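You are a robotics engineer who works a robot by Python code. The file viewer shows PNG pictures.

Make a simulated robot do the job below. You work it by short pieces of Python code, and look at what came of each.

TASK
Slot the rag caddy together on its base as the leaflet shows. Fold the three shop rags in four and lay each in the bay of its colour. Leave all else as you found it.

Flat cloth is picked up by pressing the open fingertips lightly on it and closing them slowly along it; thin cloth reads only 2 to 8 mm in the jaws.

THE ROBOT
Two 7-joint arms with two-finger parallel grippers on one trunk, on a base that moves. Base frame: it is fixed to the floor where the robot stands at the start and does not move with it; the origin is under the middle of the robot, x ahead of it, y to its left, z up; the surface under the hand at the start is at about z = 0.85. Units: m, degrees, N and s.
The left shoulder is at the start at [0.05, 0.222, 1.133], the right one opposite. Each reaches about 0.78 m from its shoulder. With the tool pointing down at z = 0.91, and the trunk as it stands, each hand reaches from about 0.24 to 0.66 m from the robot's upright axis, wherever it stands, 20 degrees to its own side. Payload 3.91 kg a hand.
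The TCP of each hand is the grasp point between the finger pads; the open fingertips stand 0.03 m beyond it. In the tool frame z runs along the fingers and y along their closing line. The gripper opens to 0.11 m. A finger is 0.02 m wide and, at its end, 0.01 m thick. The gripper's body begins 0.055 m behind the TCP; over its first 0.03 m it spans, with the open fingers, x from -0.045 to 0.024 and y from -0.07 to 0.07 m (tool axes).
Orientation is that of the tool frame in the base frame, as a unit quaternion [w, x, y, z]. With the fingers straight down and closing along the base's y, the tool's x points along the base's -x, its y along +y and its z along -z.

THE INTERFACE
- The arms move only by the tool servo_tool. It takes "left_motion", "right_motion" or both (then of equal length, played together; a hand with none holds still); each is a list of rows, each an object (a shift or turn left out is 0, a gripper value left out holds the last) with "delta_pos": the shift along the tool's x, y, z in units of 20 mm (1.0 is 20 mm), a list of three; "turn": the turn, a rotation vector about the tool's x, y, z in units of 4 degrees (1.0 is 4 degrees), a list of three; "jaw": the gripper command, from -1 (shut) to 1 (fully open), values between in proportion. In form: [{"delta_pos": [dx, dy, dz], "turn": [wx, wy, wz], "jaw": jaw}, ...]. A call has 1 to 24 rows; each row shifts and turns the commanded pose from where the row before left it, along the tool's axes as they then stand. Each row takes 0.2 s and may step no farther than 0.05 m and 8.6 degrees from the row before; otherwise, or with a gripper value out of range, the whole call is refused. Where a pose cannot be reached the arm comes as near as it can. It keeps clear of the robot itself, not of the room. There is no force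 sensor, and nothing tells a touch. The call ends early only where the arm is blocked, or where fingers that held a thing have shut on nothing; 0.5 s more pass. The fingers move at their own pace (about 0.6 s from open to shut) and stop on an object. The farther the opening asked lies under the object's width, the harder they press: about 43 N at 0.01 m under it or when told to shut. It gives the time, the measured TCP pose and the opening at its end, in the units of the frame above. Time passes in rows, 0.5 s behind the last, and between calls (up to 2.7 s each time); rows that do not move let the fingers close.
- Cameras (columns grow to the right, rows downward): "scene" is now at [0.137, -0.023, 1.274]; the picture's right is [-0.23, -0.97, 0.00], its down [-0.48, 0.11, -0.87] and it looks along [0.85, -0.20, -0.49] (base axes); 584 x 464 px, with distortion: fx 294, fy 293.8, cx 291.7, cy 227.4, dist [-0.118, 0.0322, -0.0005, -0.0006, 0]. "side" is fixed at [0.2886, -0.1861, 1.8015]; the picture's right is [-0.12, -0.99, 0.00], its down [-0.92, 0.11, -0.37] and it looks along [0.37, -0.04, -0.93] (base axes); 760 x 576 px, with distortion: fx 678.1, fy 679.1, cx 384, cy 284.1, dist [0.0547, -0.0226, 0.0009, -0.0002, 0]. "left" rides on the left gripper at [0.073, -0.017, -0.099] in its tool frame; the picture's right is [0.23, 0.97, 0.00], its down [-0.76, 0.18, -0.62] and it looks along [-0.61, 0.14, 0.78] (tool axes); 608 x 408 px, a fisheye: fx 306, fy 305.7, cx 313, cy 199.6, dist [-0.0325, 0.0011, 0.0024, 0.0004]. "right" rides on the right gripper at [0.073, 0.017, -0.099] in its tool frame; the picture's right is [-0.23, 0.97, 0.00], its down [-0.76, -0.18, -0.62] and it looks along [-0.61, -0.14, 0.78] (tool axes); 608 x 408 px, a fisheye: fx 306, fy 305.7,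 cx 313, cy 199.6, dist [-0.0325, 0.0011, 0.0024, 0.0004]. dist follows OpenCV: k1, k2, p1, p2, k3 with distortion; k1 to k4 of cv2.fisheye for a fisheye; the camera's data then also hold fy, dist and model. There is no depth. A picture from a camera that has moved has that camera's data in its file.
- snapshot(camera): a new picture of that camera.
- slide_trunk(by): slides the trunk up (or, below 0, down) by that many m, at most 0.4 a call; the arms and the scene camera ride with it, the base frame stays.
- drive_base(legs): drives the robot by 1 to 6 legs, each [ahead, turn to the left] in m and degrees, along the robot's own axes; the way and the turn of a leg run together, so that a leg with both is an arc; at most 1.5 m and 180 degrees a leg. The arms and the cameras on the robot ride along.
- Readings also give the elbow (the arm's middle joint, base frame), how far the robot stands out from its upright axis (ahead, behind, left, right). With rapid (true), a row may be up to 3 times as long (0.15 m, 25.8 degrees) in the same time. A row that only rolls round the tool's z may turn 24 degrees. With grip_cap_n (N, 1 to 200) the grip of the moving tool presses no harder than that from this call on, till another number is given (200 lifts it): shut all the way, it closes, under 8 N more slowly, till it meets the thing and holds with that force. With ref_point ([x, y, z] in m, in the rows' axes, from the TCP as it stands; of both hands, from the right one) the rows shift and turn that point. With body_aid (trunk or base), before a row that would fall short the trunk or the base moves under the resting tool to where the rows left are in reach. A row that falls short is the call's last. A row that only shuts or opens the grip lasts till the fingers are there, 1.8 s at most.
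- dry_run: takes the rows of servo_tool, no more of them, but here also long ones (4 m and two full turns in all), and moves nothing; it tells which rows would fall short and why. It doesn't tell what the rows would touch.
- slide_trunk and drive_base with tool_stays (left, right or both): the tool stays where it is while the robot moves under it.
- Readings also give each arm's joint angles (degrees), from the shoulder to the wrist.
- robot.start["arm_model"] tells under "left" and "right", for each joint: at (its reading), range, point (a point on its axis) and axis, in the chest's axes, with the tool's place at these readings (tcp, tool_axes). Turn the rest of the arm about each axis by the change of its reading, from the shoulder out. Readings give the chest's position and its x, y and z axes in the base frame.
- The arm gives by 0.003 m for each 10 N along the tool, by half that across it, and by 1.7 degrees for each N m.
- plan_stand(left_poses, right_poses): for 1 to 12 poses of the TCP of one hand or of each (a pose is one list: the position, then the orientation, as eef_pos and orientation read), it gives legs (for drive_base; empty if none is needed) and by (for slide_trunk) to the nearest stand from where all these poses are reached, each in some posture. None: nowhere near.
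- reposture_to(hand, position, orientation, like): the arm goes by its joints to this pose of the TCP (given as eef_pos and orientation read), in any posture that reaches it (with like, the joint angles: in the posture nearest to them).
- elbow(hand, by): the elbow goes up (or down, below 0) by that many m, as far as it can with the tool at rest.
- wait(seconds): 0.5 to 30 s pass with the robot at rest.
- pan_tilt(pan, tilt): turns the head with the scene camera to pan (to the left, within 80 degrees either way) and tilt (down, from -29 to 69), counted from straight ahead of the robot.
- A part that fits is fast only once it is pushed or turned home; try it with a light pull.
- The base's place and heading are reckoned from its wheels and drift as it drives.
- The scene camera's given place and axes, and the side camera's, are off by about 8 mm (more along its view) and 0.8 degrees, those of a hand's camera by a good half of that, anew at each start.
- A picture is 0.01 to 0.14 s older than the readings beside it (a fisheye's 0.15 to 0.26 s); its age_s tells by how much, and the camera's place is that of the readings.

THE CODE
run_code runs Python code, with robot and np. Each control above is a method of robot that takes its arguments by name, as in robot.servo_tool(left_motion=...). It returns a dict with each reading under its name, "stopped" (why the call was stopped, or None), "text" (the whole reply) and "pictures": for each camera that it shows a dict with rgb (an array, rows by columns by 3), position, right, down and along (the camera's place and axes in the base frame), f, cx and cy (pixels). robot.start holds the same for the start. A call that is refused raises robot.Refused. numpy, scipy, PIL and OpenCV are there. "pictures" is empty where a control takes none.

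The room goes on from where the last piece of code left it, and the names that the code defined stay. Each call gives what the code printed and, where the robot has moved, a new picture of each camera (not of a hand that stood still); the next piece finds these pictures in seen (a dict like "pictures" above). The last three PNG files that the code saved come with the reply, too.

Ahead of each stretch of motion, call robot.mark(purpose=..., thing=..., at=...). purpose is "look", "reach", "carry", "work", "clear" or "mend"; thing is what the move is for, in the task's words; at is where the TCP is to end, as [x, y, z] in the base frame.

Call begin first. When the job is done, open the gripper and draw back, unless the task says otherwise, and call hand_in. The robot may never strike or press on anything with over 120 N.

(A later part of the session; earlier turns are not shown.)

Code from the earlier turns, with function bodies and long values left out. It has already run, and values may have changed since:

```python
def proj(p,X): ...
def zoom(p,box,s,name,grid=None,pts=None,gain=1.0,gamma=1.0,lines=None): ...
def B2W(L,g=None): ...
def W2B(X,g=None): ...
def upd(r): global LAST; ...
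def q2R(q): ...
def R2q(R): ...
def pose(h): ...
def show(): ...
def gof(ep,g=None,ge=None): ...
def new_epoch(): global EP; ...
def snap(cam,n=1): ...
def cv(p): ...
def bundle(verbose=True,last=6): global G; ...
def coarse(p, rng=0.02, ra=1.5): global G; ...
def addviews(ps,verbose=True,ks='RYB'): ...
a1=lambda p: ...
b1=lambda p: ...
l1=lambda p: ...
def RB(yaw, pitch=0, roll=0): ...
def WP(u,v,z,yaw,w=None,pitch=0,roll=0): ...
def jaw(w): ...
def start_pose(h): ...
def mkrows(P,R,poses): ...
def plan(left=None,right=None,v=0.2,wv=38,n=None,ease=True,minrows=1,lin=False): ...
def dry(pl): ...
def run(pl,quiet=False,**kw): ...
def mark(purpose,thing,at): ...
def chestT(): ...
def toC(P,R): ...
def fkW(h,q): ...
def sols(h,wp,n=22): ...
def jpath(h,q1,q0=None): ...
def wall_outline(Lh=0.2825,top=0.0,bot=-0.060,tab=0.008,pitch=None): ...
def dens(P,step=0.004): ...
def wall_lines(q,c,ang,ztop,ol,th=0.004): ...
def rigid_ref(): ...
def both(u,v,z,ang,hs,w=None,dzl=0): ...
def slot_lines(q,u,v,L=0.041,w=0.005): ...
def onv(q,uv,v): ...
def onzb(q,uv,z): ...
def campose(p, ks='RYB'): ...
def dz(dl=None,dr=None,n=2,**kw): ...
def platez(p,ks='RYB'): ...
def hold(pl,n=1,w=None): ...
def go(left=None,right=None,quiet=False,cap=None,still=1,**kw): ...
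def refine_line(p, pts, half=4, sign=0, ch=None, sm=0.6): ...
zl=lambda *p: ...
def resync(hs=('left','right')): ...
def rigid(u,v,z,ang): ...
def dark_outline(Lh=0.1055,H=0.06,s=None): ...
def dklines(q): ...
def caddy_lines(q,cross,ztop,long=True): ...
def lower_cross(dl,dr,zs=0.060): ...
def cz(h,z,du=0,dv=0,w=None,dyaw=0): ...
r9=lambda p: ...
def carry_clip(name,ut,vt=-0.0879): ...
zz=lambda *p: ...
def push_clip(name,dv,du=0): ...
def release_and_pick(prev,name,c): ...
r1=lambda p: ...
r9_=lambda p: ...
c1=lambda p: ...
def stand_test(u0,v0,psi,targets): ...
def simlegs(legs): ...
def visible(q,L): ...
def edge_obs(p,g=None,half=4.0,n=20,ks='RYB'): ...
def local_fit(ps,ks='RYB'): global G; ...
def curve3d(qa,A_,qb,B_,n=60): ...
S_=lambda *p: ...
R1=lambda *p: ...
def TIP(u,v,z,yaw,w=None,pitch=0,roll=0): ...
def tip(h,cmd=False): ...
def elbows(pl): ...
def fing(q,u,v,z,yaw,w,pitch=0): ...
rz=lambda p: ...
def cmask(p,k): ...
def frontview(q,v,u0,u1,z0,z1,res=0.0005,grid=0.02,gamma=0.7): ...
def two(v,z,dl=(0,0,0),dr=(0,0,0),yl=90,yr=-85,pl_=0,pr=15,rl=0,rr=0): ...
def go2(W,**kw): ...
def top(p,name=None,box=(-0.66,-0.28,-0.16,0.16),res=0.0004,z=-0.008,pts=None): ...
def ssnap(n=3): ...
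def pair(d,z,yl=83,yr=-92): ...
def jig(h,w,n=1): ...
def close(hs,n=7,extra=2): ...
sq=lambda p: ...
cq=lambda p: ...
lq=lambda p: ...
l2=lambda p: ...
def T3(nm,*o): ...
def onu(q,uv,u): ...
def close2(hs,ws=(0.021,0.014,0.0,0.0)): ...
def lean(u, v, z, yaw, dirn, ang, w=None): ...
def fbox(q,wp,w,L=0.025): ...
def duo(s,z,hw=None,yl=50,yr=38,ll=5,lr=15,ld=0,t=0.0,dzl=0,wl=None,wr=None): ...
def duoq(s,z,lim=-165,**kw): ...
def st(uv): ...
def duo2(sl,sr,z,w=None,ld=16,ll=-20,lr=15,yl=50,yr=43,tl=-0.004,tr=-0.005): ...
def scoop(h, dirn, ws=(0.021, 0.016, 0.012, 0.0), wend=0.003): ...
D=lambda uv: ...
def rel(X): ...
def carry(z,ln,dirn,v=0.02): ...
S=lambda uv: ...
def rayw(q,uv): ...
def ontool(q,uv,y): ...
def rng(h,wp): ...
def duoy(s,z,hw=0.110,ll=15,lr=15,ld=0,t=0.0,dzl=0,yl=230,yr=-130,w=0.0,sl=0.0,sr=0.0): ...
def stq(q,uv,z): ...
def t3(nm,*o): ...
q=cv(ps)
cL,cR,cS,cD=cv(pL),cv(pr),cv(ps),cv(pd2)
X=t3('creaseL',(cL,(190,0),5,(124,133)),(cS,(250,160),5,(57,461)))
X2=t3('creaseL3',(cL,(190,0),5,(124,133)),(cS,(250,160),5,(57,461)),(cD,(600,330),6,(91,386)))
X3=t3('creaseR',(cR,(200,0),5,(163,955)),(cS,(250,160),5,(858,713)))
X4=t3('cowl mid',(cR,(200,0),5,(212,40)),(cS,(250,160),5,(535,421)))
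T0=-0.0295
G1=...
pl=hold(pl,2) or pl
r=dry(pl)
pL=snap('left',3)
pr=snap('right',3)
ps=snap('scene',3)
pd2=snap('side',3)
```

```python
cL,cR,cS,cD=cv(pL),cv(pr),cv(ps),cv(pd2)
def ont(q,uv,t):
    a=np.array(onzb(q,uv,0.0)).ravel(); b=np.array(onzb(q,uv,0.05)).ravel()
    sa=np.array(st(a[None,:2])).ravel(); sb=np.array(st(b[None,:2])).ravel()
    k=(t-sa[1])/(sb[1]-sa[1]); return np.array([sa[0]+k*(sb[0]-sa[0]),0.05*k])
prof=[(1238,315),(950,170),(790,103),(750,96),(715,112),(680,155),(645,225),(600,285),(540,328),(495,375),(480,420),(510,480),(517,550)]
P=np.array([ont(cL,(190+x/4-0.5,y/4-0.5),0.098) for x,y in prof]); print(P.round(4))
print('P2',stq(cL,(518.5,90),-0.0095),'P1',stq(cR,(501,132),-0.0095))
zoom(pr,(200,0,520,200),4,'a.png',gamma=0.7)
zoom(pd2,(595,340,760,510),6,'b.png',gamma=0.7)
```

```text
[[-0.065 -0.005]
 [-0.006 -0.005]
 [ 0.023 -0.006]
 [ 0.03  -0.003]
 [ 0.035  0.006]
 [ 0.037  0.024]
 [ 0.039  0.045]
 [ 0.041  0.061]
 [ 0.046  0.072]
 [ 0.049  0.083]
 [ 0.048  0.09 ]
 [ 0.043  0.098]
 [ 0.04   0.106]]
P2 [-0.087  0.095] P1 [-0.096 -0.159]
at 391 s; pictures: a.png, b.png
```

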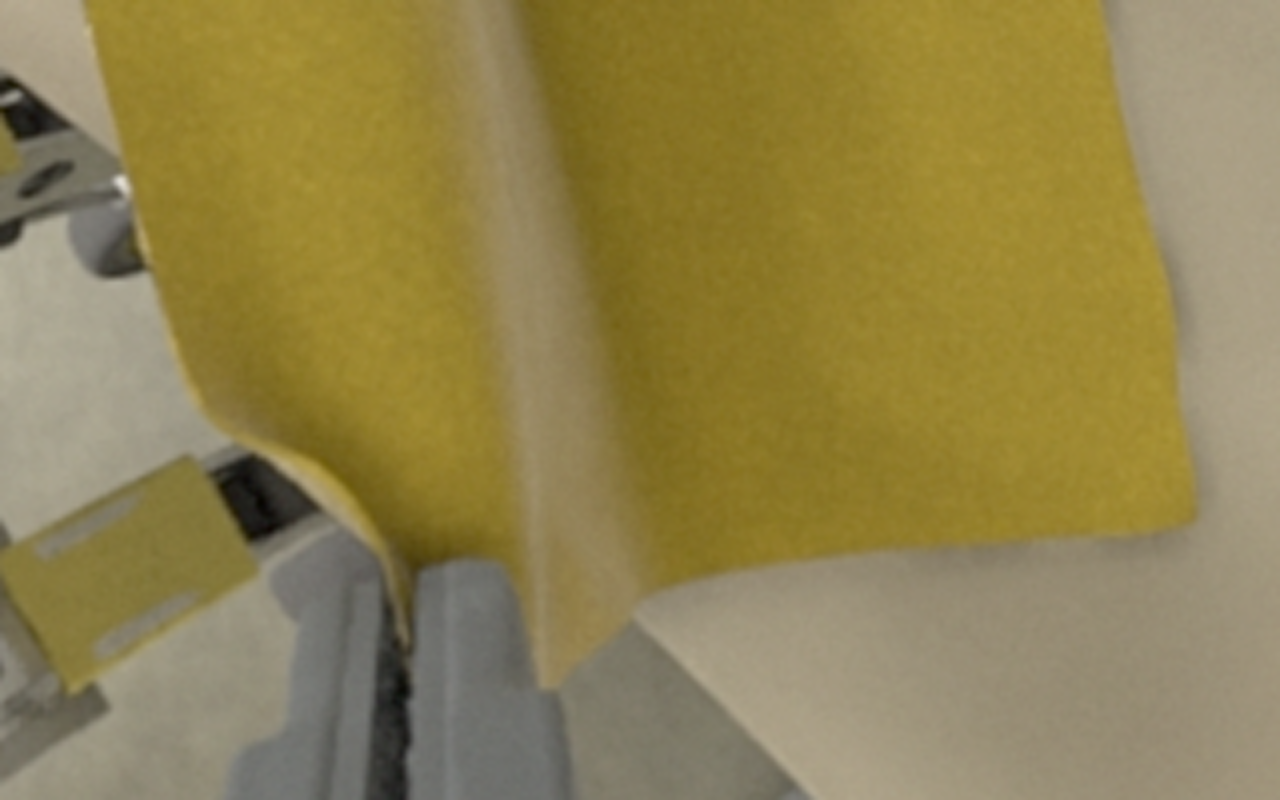

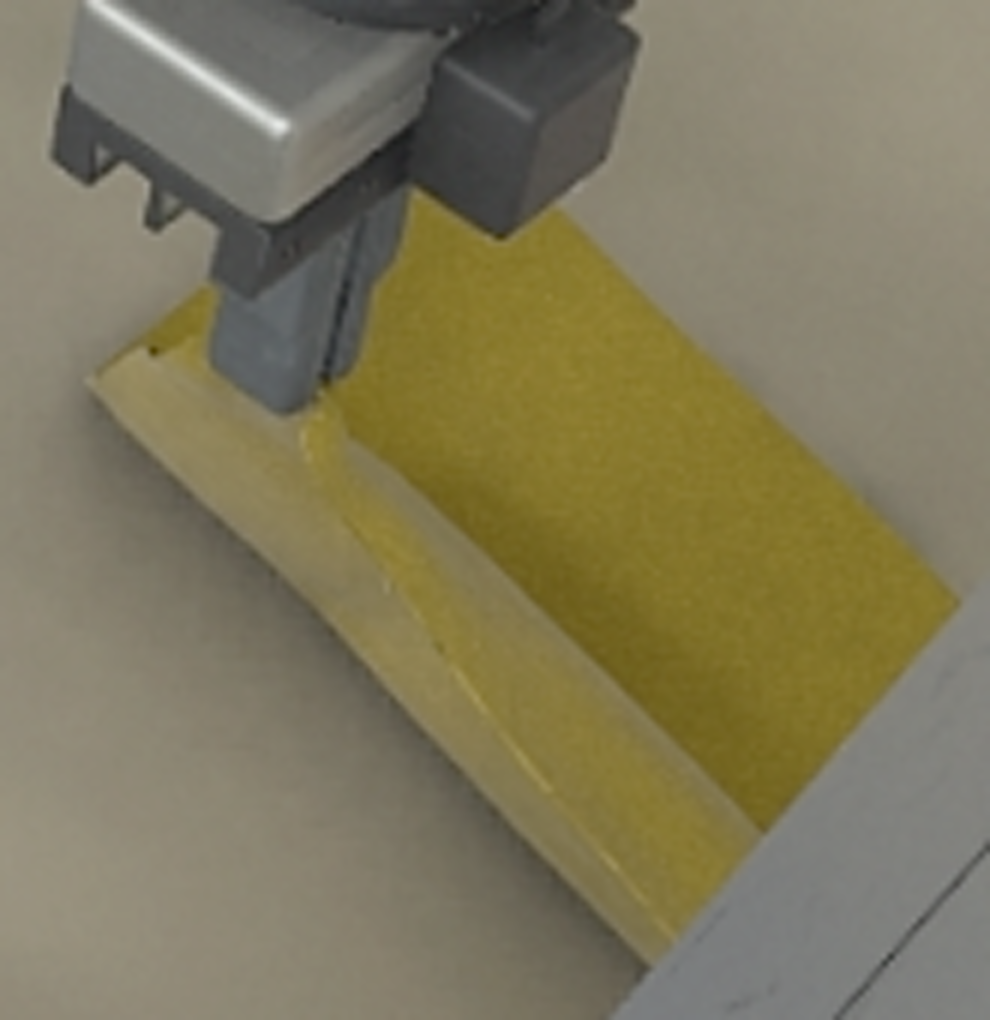

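```python
F=[duoy(0.008,0.102,hw=0.1105,t=T0,ld=-14,ll=30,lr=24),
   duoy(-0.028,0.085,hw=0.111,t=T0,ld=-18,ll=35,lr=32),
   duoy(-0.055,0.057,hw=0.112,t=T0,ld=-21,ll=38,lr=37),
   duoy(-0.070,0.030,hw=0.1125,t=T0,ld=-22,ll=38,lr=39)]
pl=plan(left=[a for a,b in F],right=[b for a,b in F],v=0.09,wv=30)
pl=hold(pl,2) or pl
elbows(pl)
r=dry(pl)
def clear(a,b):
    for h,wp in (('left',a),('right',b)):
        p,R=wp[0],wp[1]
        pts=[p+R@np.array([x,y,z]) for x in (-0.045,0.024) for y in (-0.07,0.07) for z in (-0.055,-0.085)]+[p+R@np.array([0.073+dx,(-0.017 if h=='left' else 0.017)+dy,-0.099+dz]) for dx in (-.022,.022) for dy in (-.022,.022) for dz in (-.022,.012)]
        Bp=np.array([W2B(x) for x in pts]).reshape(-1,3)
        print(h,'min z',Bp[:,2].min().round(3),'u range',Bp[:,0].min().round(3),Bp[:,0].max().round(3),'v',Bp[:,1].min().round(3),Bp[:,1].max().round(3),'wrist',np.array(W2B(p-0.19*R[:,2])).round(3))
clear(*F[-1])
if 'short' not in r['text']:
    mark('work','yellow rag',[-0.46,0.062,0.03])
    run(pl)
pL=snap('left',3); pr=snap('right',3); ps=snap('scene',3); pd2=snap('side',3)
zoom(pL,(170,0,440,240),4,'a.png',gamma=0.7)
zoom(ps,(250,160,470,320),5,'b.png',gamma=0.7)
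zoom(pr,(200,0,420,220),5,'c.png',gamma=0.7)
```

```text
right elbow min u -0.826 12 / 12
12 rows; every row is in reach
left min z 0.053 u range -0.52 -0.333 v 0.054 0.203 wrist [[-0.408  0.205  0.188]]
right min z 0.038 u range -0.772 -0.645 v -0.179 -0.009 wrist [[-0.786 -0.11   0.186]]
left B [-0.453  0.08   0.052] err mm [ 0.4 -1.6  0. ] rot(tool) [-0.08 -0.02 -0.39] w 0.0021 q [75, 10, -73, 48, -68, 100, 110] t 393.1
right B [-0.653 -0.085  0.05 ] err mm [ 1.4  0.8 -1. ] rot(tool) [-0.45  0.3  -0.11] w 0.0024 q [83, 68, -97, 100, -49, 65, -54] t 393.1
at 393 s; pictures: scene, right, left, side, a.png, b.png, c.png
```

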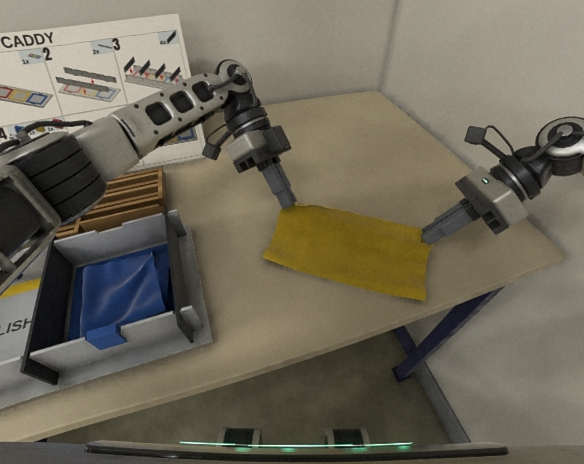

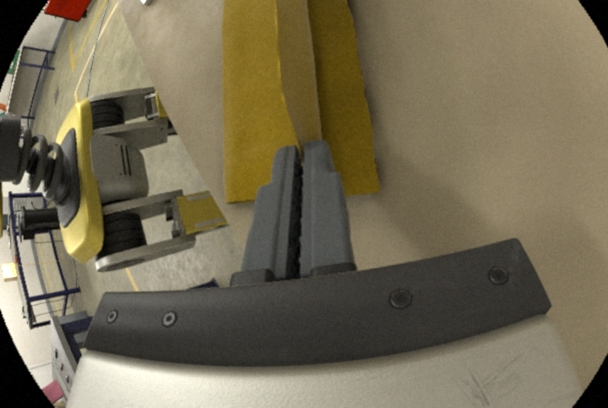

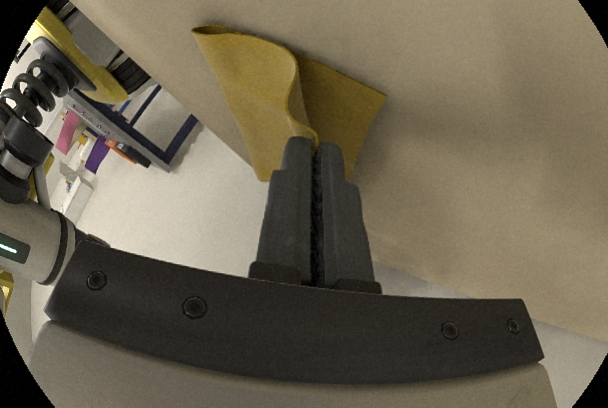

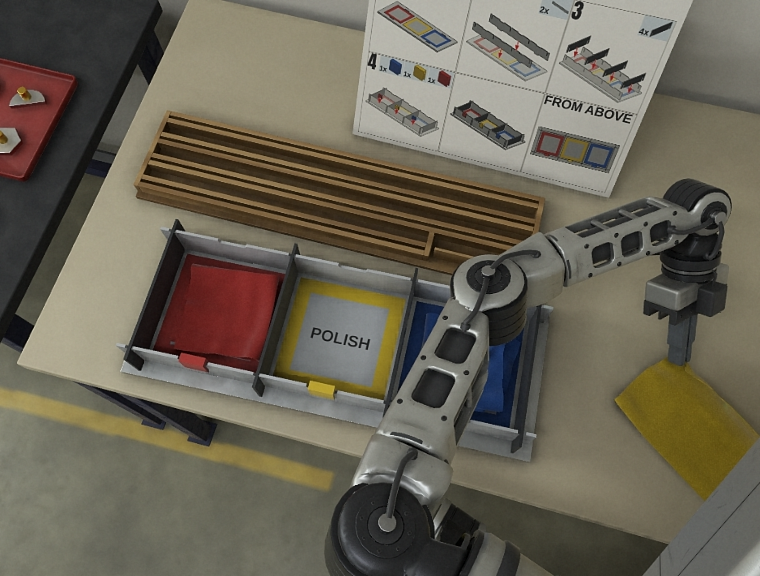

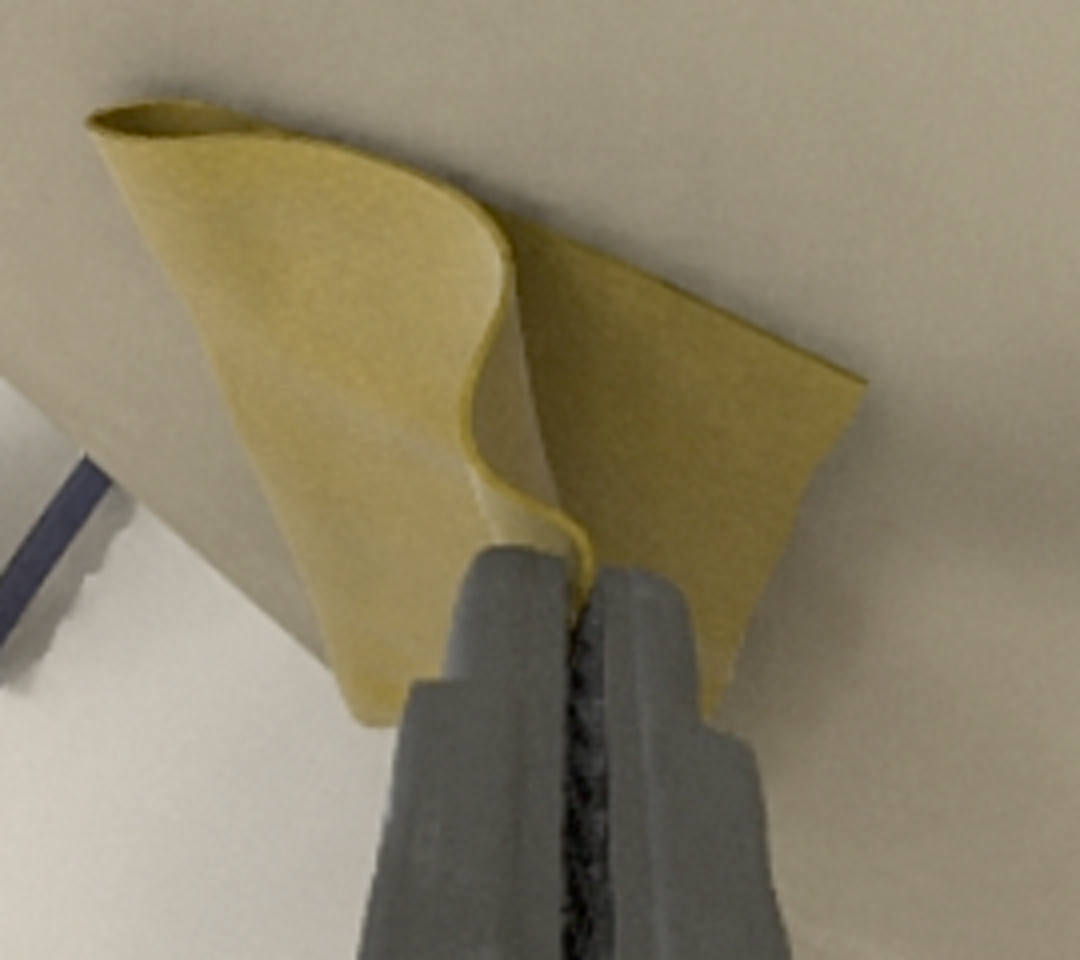

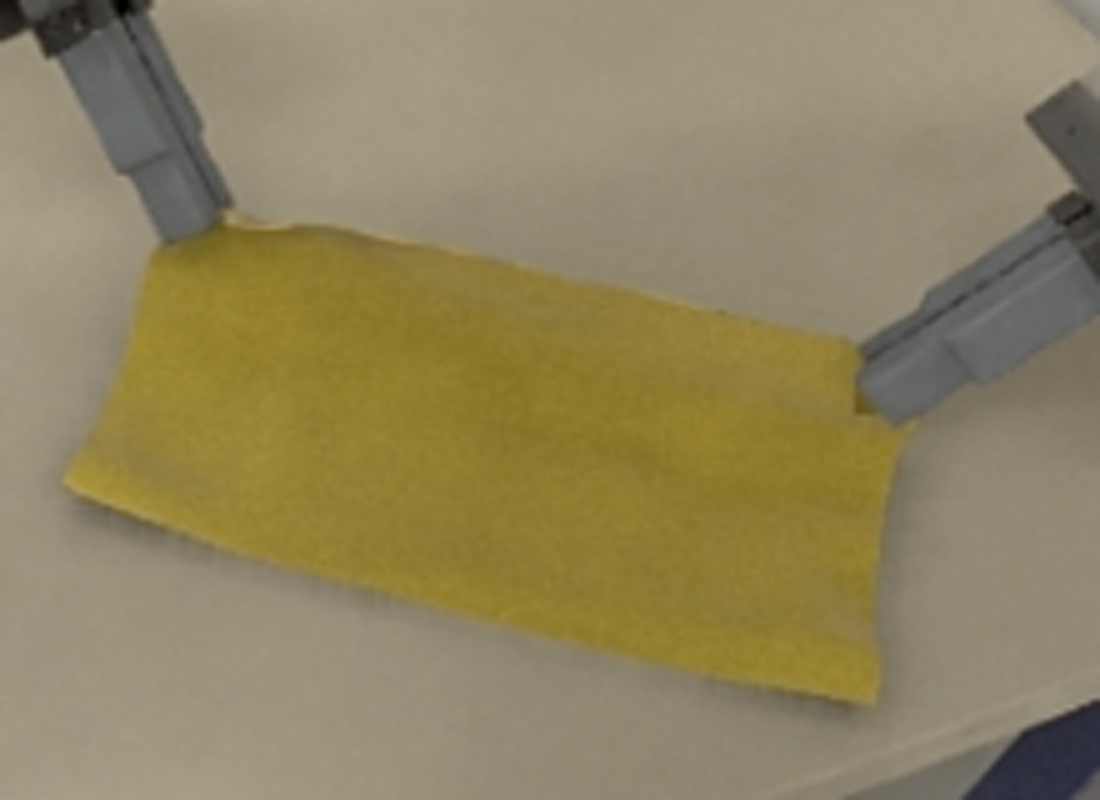

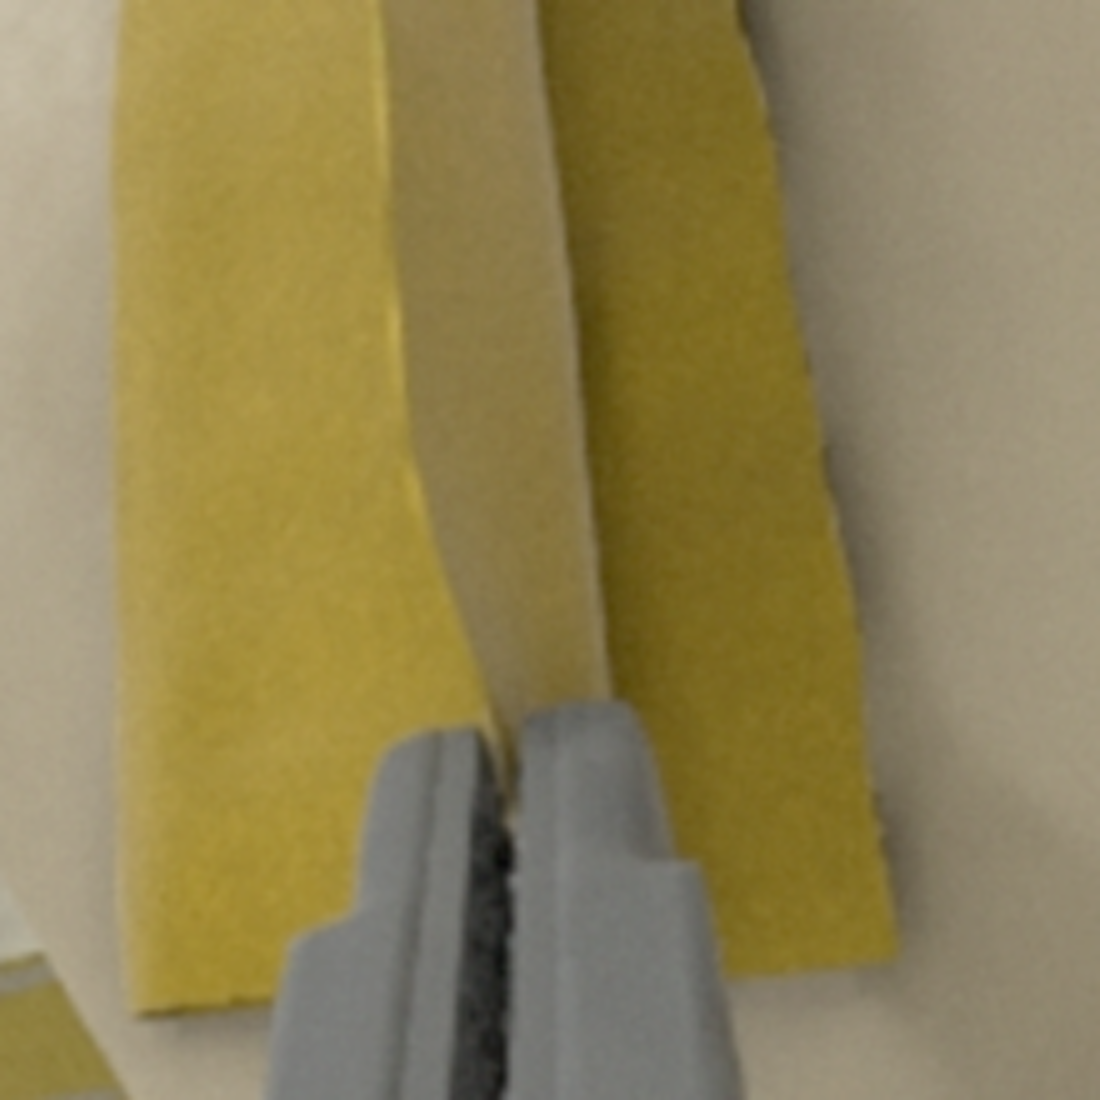

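```python
cL,cR,cS,cD=cv(pL),cv(pr),cv(ps),cv(pd2)
X=t3('creaseL',(cL,(170,0),4,(87,123)),(cS,(250,160),5,(65,483)))
X3=t3('creaseR',(cR,(200,0),5,(135,1015)),(cS,(250,160),5,(877,705)))
for x in (X,X3):
    x=np.array(x).ravel(); print(st(x[None,:2]),x[2].round(4))
print('P2',stq(cL,(170+868/4-.5,381/4-.5),-0.0095),'P1',stq(cR,(200+898/5-.5,962/5-.5),-0.0095))
bot=[(868,381),(700,295),(500,208),(350,155),(250,118),(190,101),(130,104),(95,115),(87,123)]
tp=[(87,123),(120,136),(200,136),(300,138),(380,158),(450,190),(495,225),(510,265),(490,340),(468,400),(472,450),(510,490),(570,520),(590,555),(585,600)]
for nm,C in (('bottom',bot),('top',tp)):
    P=np.array([ont(cL,(170+x/4-0.5,y/4-0.5),0.098) for x,y in C]); print(nm,P.round(4).tolist(),np.linalg.norm(np.diff(P,axis=0),axis=1).sum())
```

```text
creaseL [-0.391 -0.002 -0.001] [[0.4, 0.6], [-0.3, 0.1]]
creaseR [-0.592 -0.161 -0.005] [[-0.1, 0.4], [-0.2, -0.1]]
[[0.024 0.095]] -0.001
[[ 0.018 -0.161]] -0.0055
P2 [-0.088  0.097] P1 [-0.095 -0.159]
bottom [[-0.0879, -0.0085], [-0.0657, -0.0089], [-0.0386, -0.009], [-0.0167, -0.0084], [0.0, -0.0089], [0.0103, -0.0086], [0.0185, -0.0049], [0.022, -0.0012], [0.022, 0.0006]] 0.11410454733125311
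top [[0.022, 0.0006], [0.0153, 0.001], [0.0043, -0.0033], [-0.0088, -0.0083], [-0.0206, -0.0096], [-0.0315, -0.0087], [-0.0395, -0.0061], [-0.0444, -0.0013], [-0.048, 0.0096], [-0.05, 0.018], [-0.0537, 0.0235], [-0.0597, 0.0258], [-0.0671, 0.0259], [-0.0708, 0.0285], [-0.0728, 0.0333]] 0.12088814747763428
at 393 s; pictures: none, as the robot has not moved
```

```python
T0=-0.031
kw=dict(t=T0,sl=0.003,sr=-0.004)
G1=[duoy(-0.04,0.062,hw=0.1122,ld=-21,ll=37,lr=37,**kw),
    duoy(0.0,0.094,hw=0.112,ld=-20,ll=36,lr=34,**kw),
    duoy(0.038,0.099,hw=0.112,ld=-19,ll=36,lr=33,**kw)]
F=[duoy(0.016,0.084,hw=0.112,ld=-20,ll=36,lr=34,**kw),
   duoy(-0.016,0.055,hw=0.1122,ld=-21,ll=37,lr=36,**kw),
   duoy(-0.046,0.029,hw=0.1125,ld=-22,ll=38,lr=38,**kw)]
for x in G1+F: clear(*x)
pl=plan(left=[a for a,b in G1],right=[b for a,b in G1],v=0.12,wv=30)
plall=plan(left=[a for a,b in G1+F],right=[b for a,b in G1+F],v=0.12,wv=30)
r=dry(plall)
if 'short' not in r['text']:
    mark('mend','yellow rag',[-0.445,0.04,0.029])
    run(pl,quiet=True)
    pl=plan(left=[a for a,b in F],right=[b for a,b in F],v=0.08,wv=30)
    pl=hold(pl,2) or pl
    run(pl)
pL=snap('left',3); pr=snap('right',3); ps=snap('scene',3); pd2=snap('side',3)
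zoom(pL,(170,0,440,240),4,'a.png',gamma=0.7)
zoom(ps,(250,160,470,320),5,'b.png',gamma=0.7)
zoom(pr,(200,0,420,220),5,'c.png',gamma=0.7)
```

```text
left min z 0.087 u range -0.5 -0.313 v 0.025 0.175 wrist [[-0.389  0.175  0.224]]
right min z 0.075 u range -0.755 -0.626 v -0.199 -0.029 wrist [[-0.765 -0.129  0.224]]
left min z 0.122 u range -0.474 -0.288 v -0.009 0.142 wrist [[-0.363  0.14   0.26 ]]
right min z 0.112 u range -0.727 -0.595 v -0.228 -0.057 wrist [[-0.73  -0.156  0.264]]
left min z 0.128 u range -0.449 -0.262 v -0.04 0.112 wrist [[-0.337  0.108  0.266]]
right min z 0.12 u range -0.702 -0.568 v -0.257 -0.086 wrist [[-0.702 -0.186  0.272]]
left min z 0.112 u range -0.464 -0.278 v -0.021 0.13 wrist [[-0.353  0.127  0.25 ]]
right min z 0.102 u range -0.717 -0.585 v -0.24 -0.069 wrist [[-0.72  -0.168  0.254]]
left min z 0.08 u range -0.485 -0.298 v 0.006 0.156 wrist [[-0.373  0.156  0.217]]
right min z 0.069 u range -0.739 -0.609 v -0.216 -0.046 wrist [[-0.747 -0.145  0.219]]
left min z 0.052 u range -0.504 -0.317 v 0.032 0.181 wrist [[-0.392  0.183  0.187]]
right min z 0.039 u range -0.76 -0.633 v -0.194 -0.024 wrist [[-0.773 -0.124  0.187]]
12 rows; every row is in reach
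left B [-0.438  0.058  0.05 ] err mm [-0.3 -1.4 -0.8] rot(tool) [ 0.24 -0.05 -0.26] w 0.0021 q [72, 16, -73, 60, -66, 97, 115] t 397.4
right B [-0.641 -0.101  0.049] err mm [ 1.5  0.7 -1.4] rot(tool) [-0.35  0.31 -0.09] w 0.0024 q [83, 71, -98, 106, -51, 63, -51] t 397.4
at 398 s; pictures: scene, right, left, side, a.png, b.png, c.png
```

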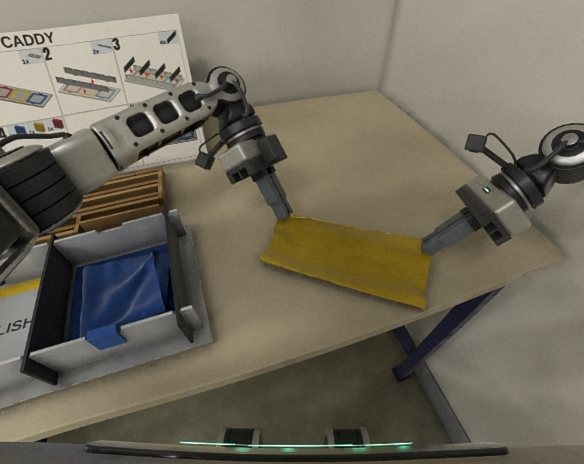

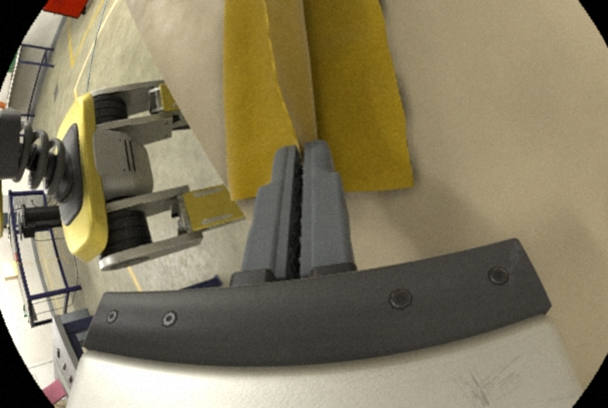

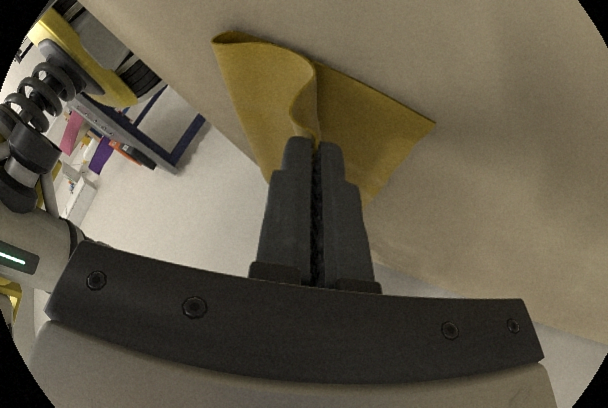

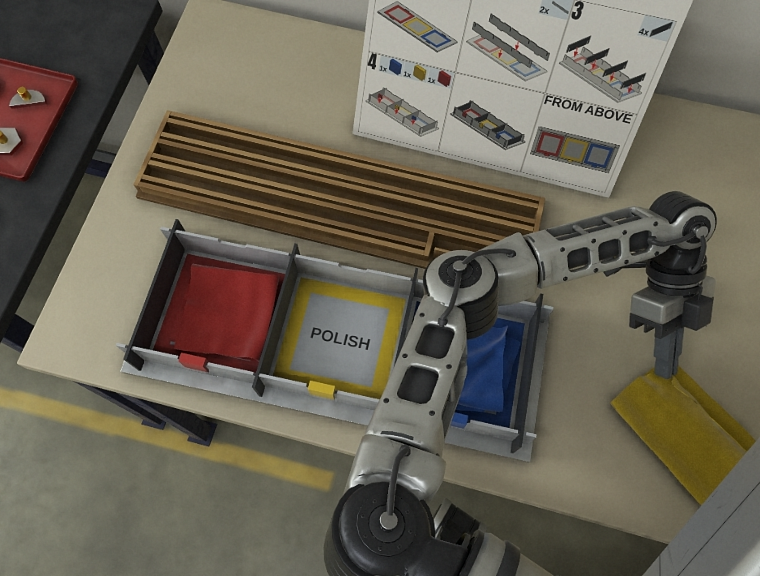

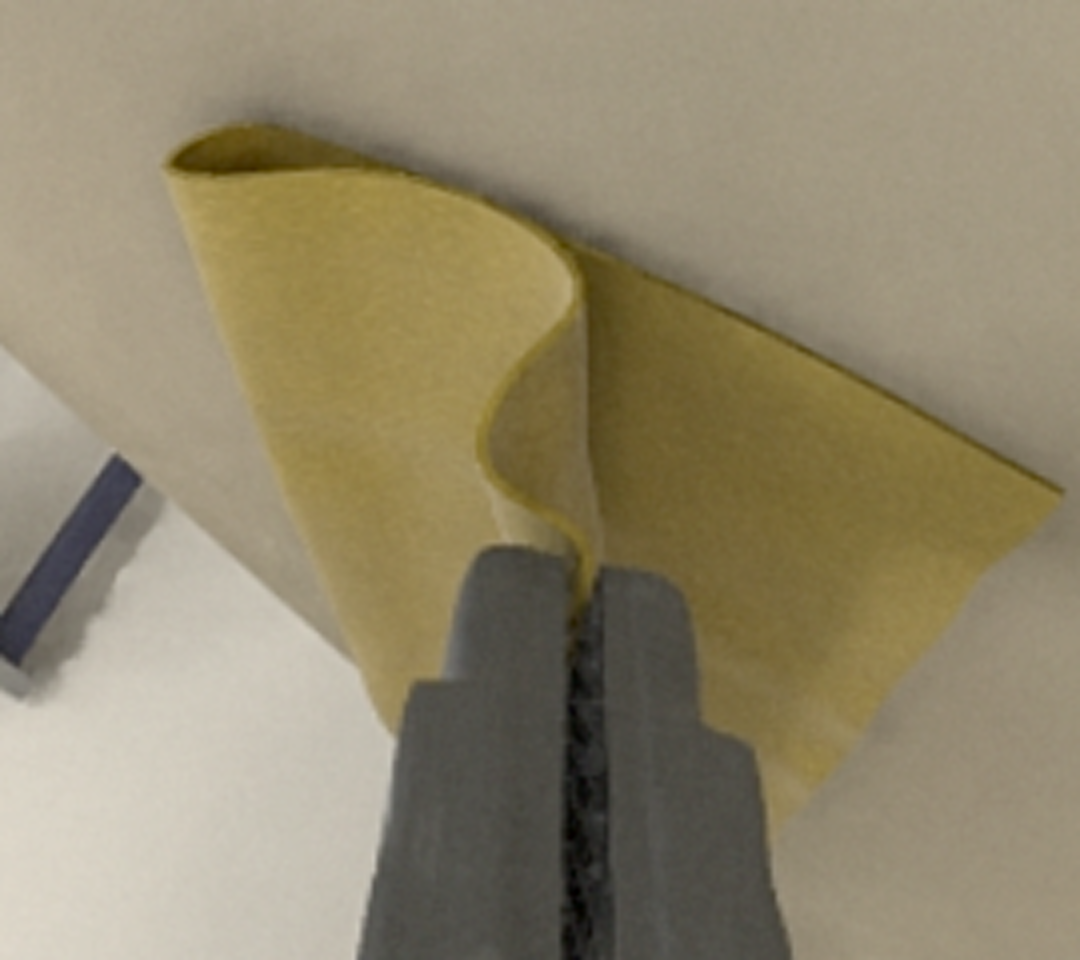

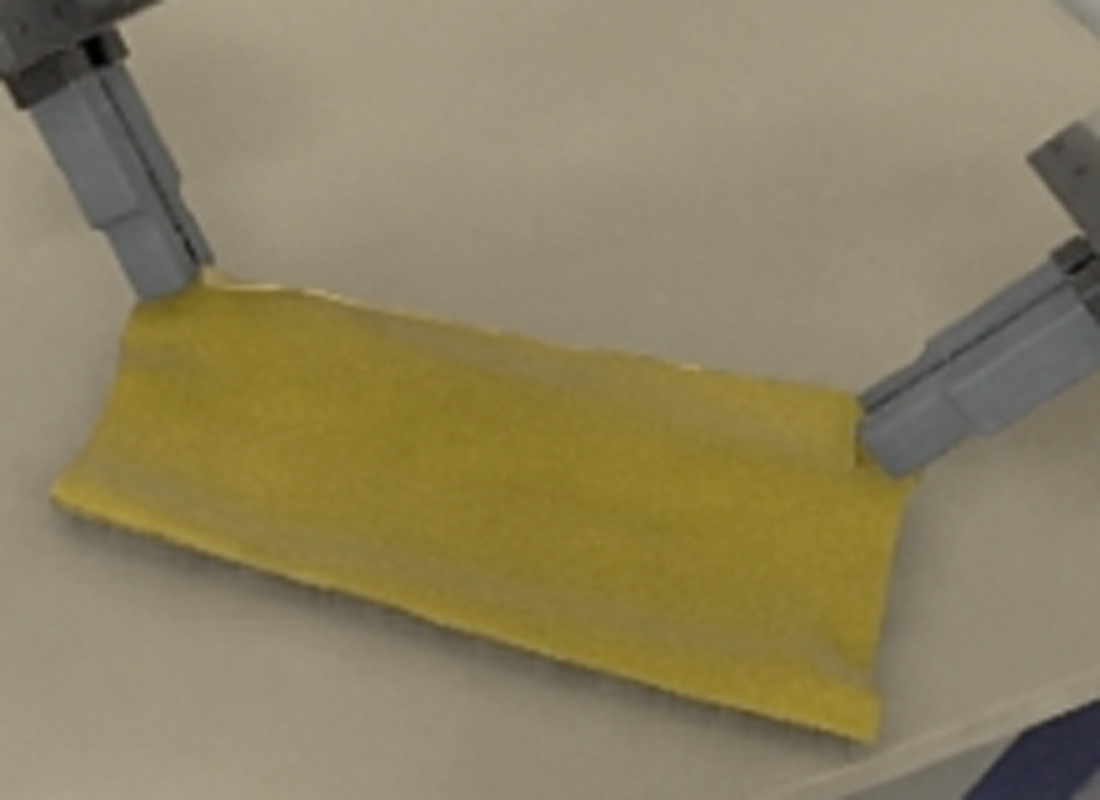

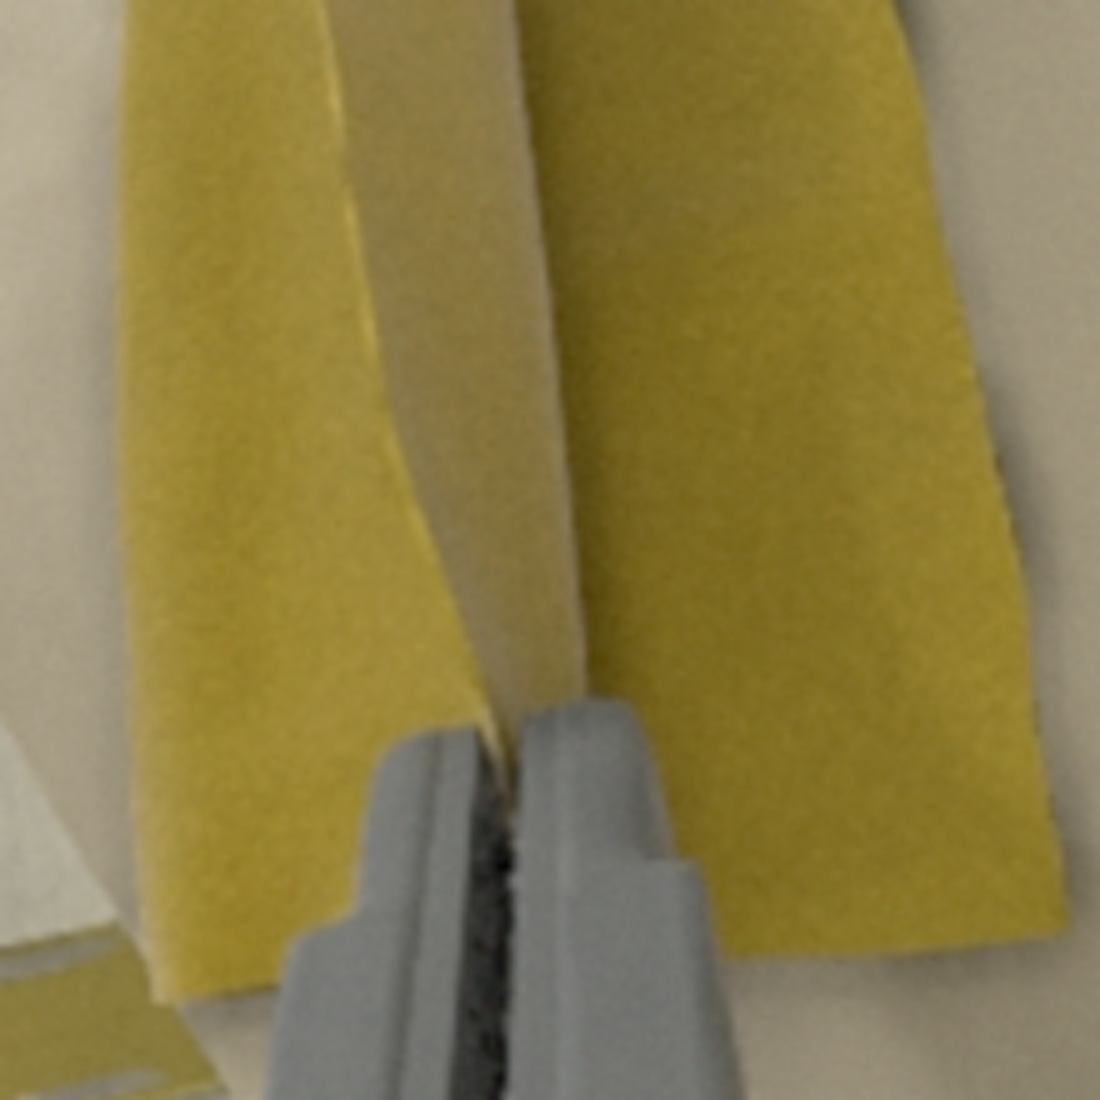

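```python
cL,cR,cS,cD=cv(pL),cv(pr),cv(ps),cv(pd2)
X=t3('creaseL',(cL,(170,0),4,(163,166)),(cS,(250,160),5,(50,495)))
X3=t3('creaseR',(cR,(200,0),5,(156,1000)),(cS,(250,160),5,(872,743)))
for x in (X,X3):
    x=np.array(x).ravel(); print(st(x[None,:2]),x[2].round(4))
print('P2',stq(cL,(170+1066/4-.5,490/4-.5),-0.0095),'P1',stq(cR,(200+1070/5-.5,930/5-.5),-0.0095))
bot=[(1066,490),(850,370),(600,250),(400,168),(300,133),(250,124),(200,135),(172,155),(163,166)]
tp=[(163,166),(190,176),(250,174),(340,168),(420,180),(500,208),(555,243),(580,285),(555,330),(505,380),(481,430),(490,475),(540,510),(580,535),(590,575),(583,610)]
for nm,C in (('bottom',bot),('top',tp)):
    P=np.array([ont(cL,(170+x/4-0.5,y/4-0.5),0.097) for x,y in C]); print(nm,P.round(4).tolist(),np.linalg.norm(np.diff(P,axis=0),axis=1).sum())
```

```text
creaseL [-0.386 -0.008  0.002] [[0.1, 0.1], [-0.0, 0.0]]
creaseR [-0.583 -0.172 -0.005] [[0.1, -0.5], [0.3, 0.1]]
[[0.032 0.096]] 0.0021
[[ 0.032 -0.16 ]] -0.0048
P2 [-0.088  0.097] P1 [-0.095 -0.158]
bottom [[-0.0878, -0.0092], [-0.0591, -0.0094], [-0.0262, -0.0096], [0.0023, -0.01], [0.0178, -0.01], [0.0252, -0.0087], [0.0303, -0.0043], [0.0316, 0.0003], [0.0313, 0.0024]] 0.12684259973817866
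top [[0.0313, 0.0024], [0.0265, 0.0026], [0.0192, -0.0009], [0.0091, -0.0067], [-0.0011, -0.0093], [-0.0124, -0.0097], [-0.0211, -0.008], [-0.0268, -0.0036], [-0.0274, 0.0038], [-0.0261, 0.0127], [-0.0271, 0.0197], [-0.0308, 0.0241], [-0.0374, 0.0253], [-0.0425, 0.0258], [-0.0456, 0.0293], [-0.0468, 0.0331]] 0.11220389313095493
at 398 s; pictures: none, as the robot has not moved
```

```python
kw=dict(t=T0,sl=0.002,sr=-0.002)
F1=[duoy(-0.059,0.018,hw=0.1128,ld=-22,ll=38,lr=38,**kw),duoy(-0.071,0.0105,hw=0.113,ld=-22,ll=37,lr=37,**kw)]
F2=[duoy(-0.074,0.0105,hw=0.1135,ld=-21.5,ll=36,lr=36,w=0.016,**kw),
    duoy(-0.078,0.0105,hw=0.114,ld=-21,ll=35,lr=35,w=0.016,**kw),
    duoy(-0.088,0.0105,hw=0.117,ld=-19,ll=33,lr=33,w=0.016,**kw),
    duoy(-0.101,0.012,hw=0.122,ld=-15,ll=30,lr=30,w=0.016,**kw),
    duoy(-0.112,0.024,hw=0.127,ld=-10,ll=26,lr=26,w=0.016,**kw),
    duoy(-0.114,0.048,hw=0.129,ld=-5,ll=22,lr=22,w=0.016,**kw),
    duoy(-0.110,0.066,hw=0.128,ld=-2,ll=19,lr=19,w=0.016,**kw)]
clear(*F1[-1])
plall=plan(left=[a for a,b in F1+F2],right=[b for a,b in F1+F2],n=12)
r=dry(plall)
if 'short' not in r['text']:
    mark('work','yellow rag',[-0.46,0.06,0.0105])
    pl=plan(left=[a for a,b in F1],right=[b for a,b in F1],v=0.05,wv=30)
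    run(pl,quiet=True)
    mark('clear','yellow rag',[-0.475,0.10,0.066])
    pl={'left':[a for a,b in F2],'right':[b for a,b in F2]}
    pl=hold(pl,2) or pl
    run(pl)
pL=snap('left',3); pr=snap('right',3); ps=snap('scene',4); pd2=snap('side',3)
zoom(ps,(250,160,470,320),5,'b.png',gamma=0.7)
top(pL,'a.png',box=(-0.70,-0.36,-0.20,0.12),res=0.00032,z=-0.007)
top(pr,'c.png',box=(-0.70,-0.36,-0.20,0.12),res=0.00032,z=-0.007)
```

```text
left min z 0.034 u range -0.521 -0.334 v 0.051 0.201 wrist [[-0.411  0.202  0.171]]
right min z 0.022 u range -0.775 -0.646 v -0.176 -0.005 wrist [[-0.786 -0.104  0.171]]
12 rows; every row is in reach
left B [-0.467  0.106  0.094] err mm [ 0.5 -1.5 -0.6] rot(tool) [ 0.22 -0.11 -0.37] w 0.0162 q [84, 15, -79, 66, -82, 88, 122] t 401.1
right B [-0.681 -0.066  0.093] err mm [ 0.6 -0.4 -1.1] rot(tool) [-0.41  0.24  0.21] w 0.0156 q [99, 66, -100, 109, -76, 71, -30] t 401.1
at 401 s; pictures: scene, right, left, side, b.png, a.png, c.png
```

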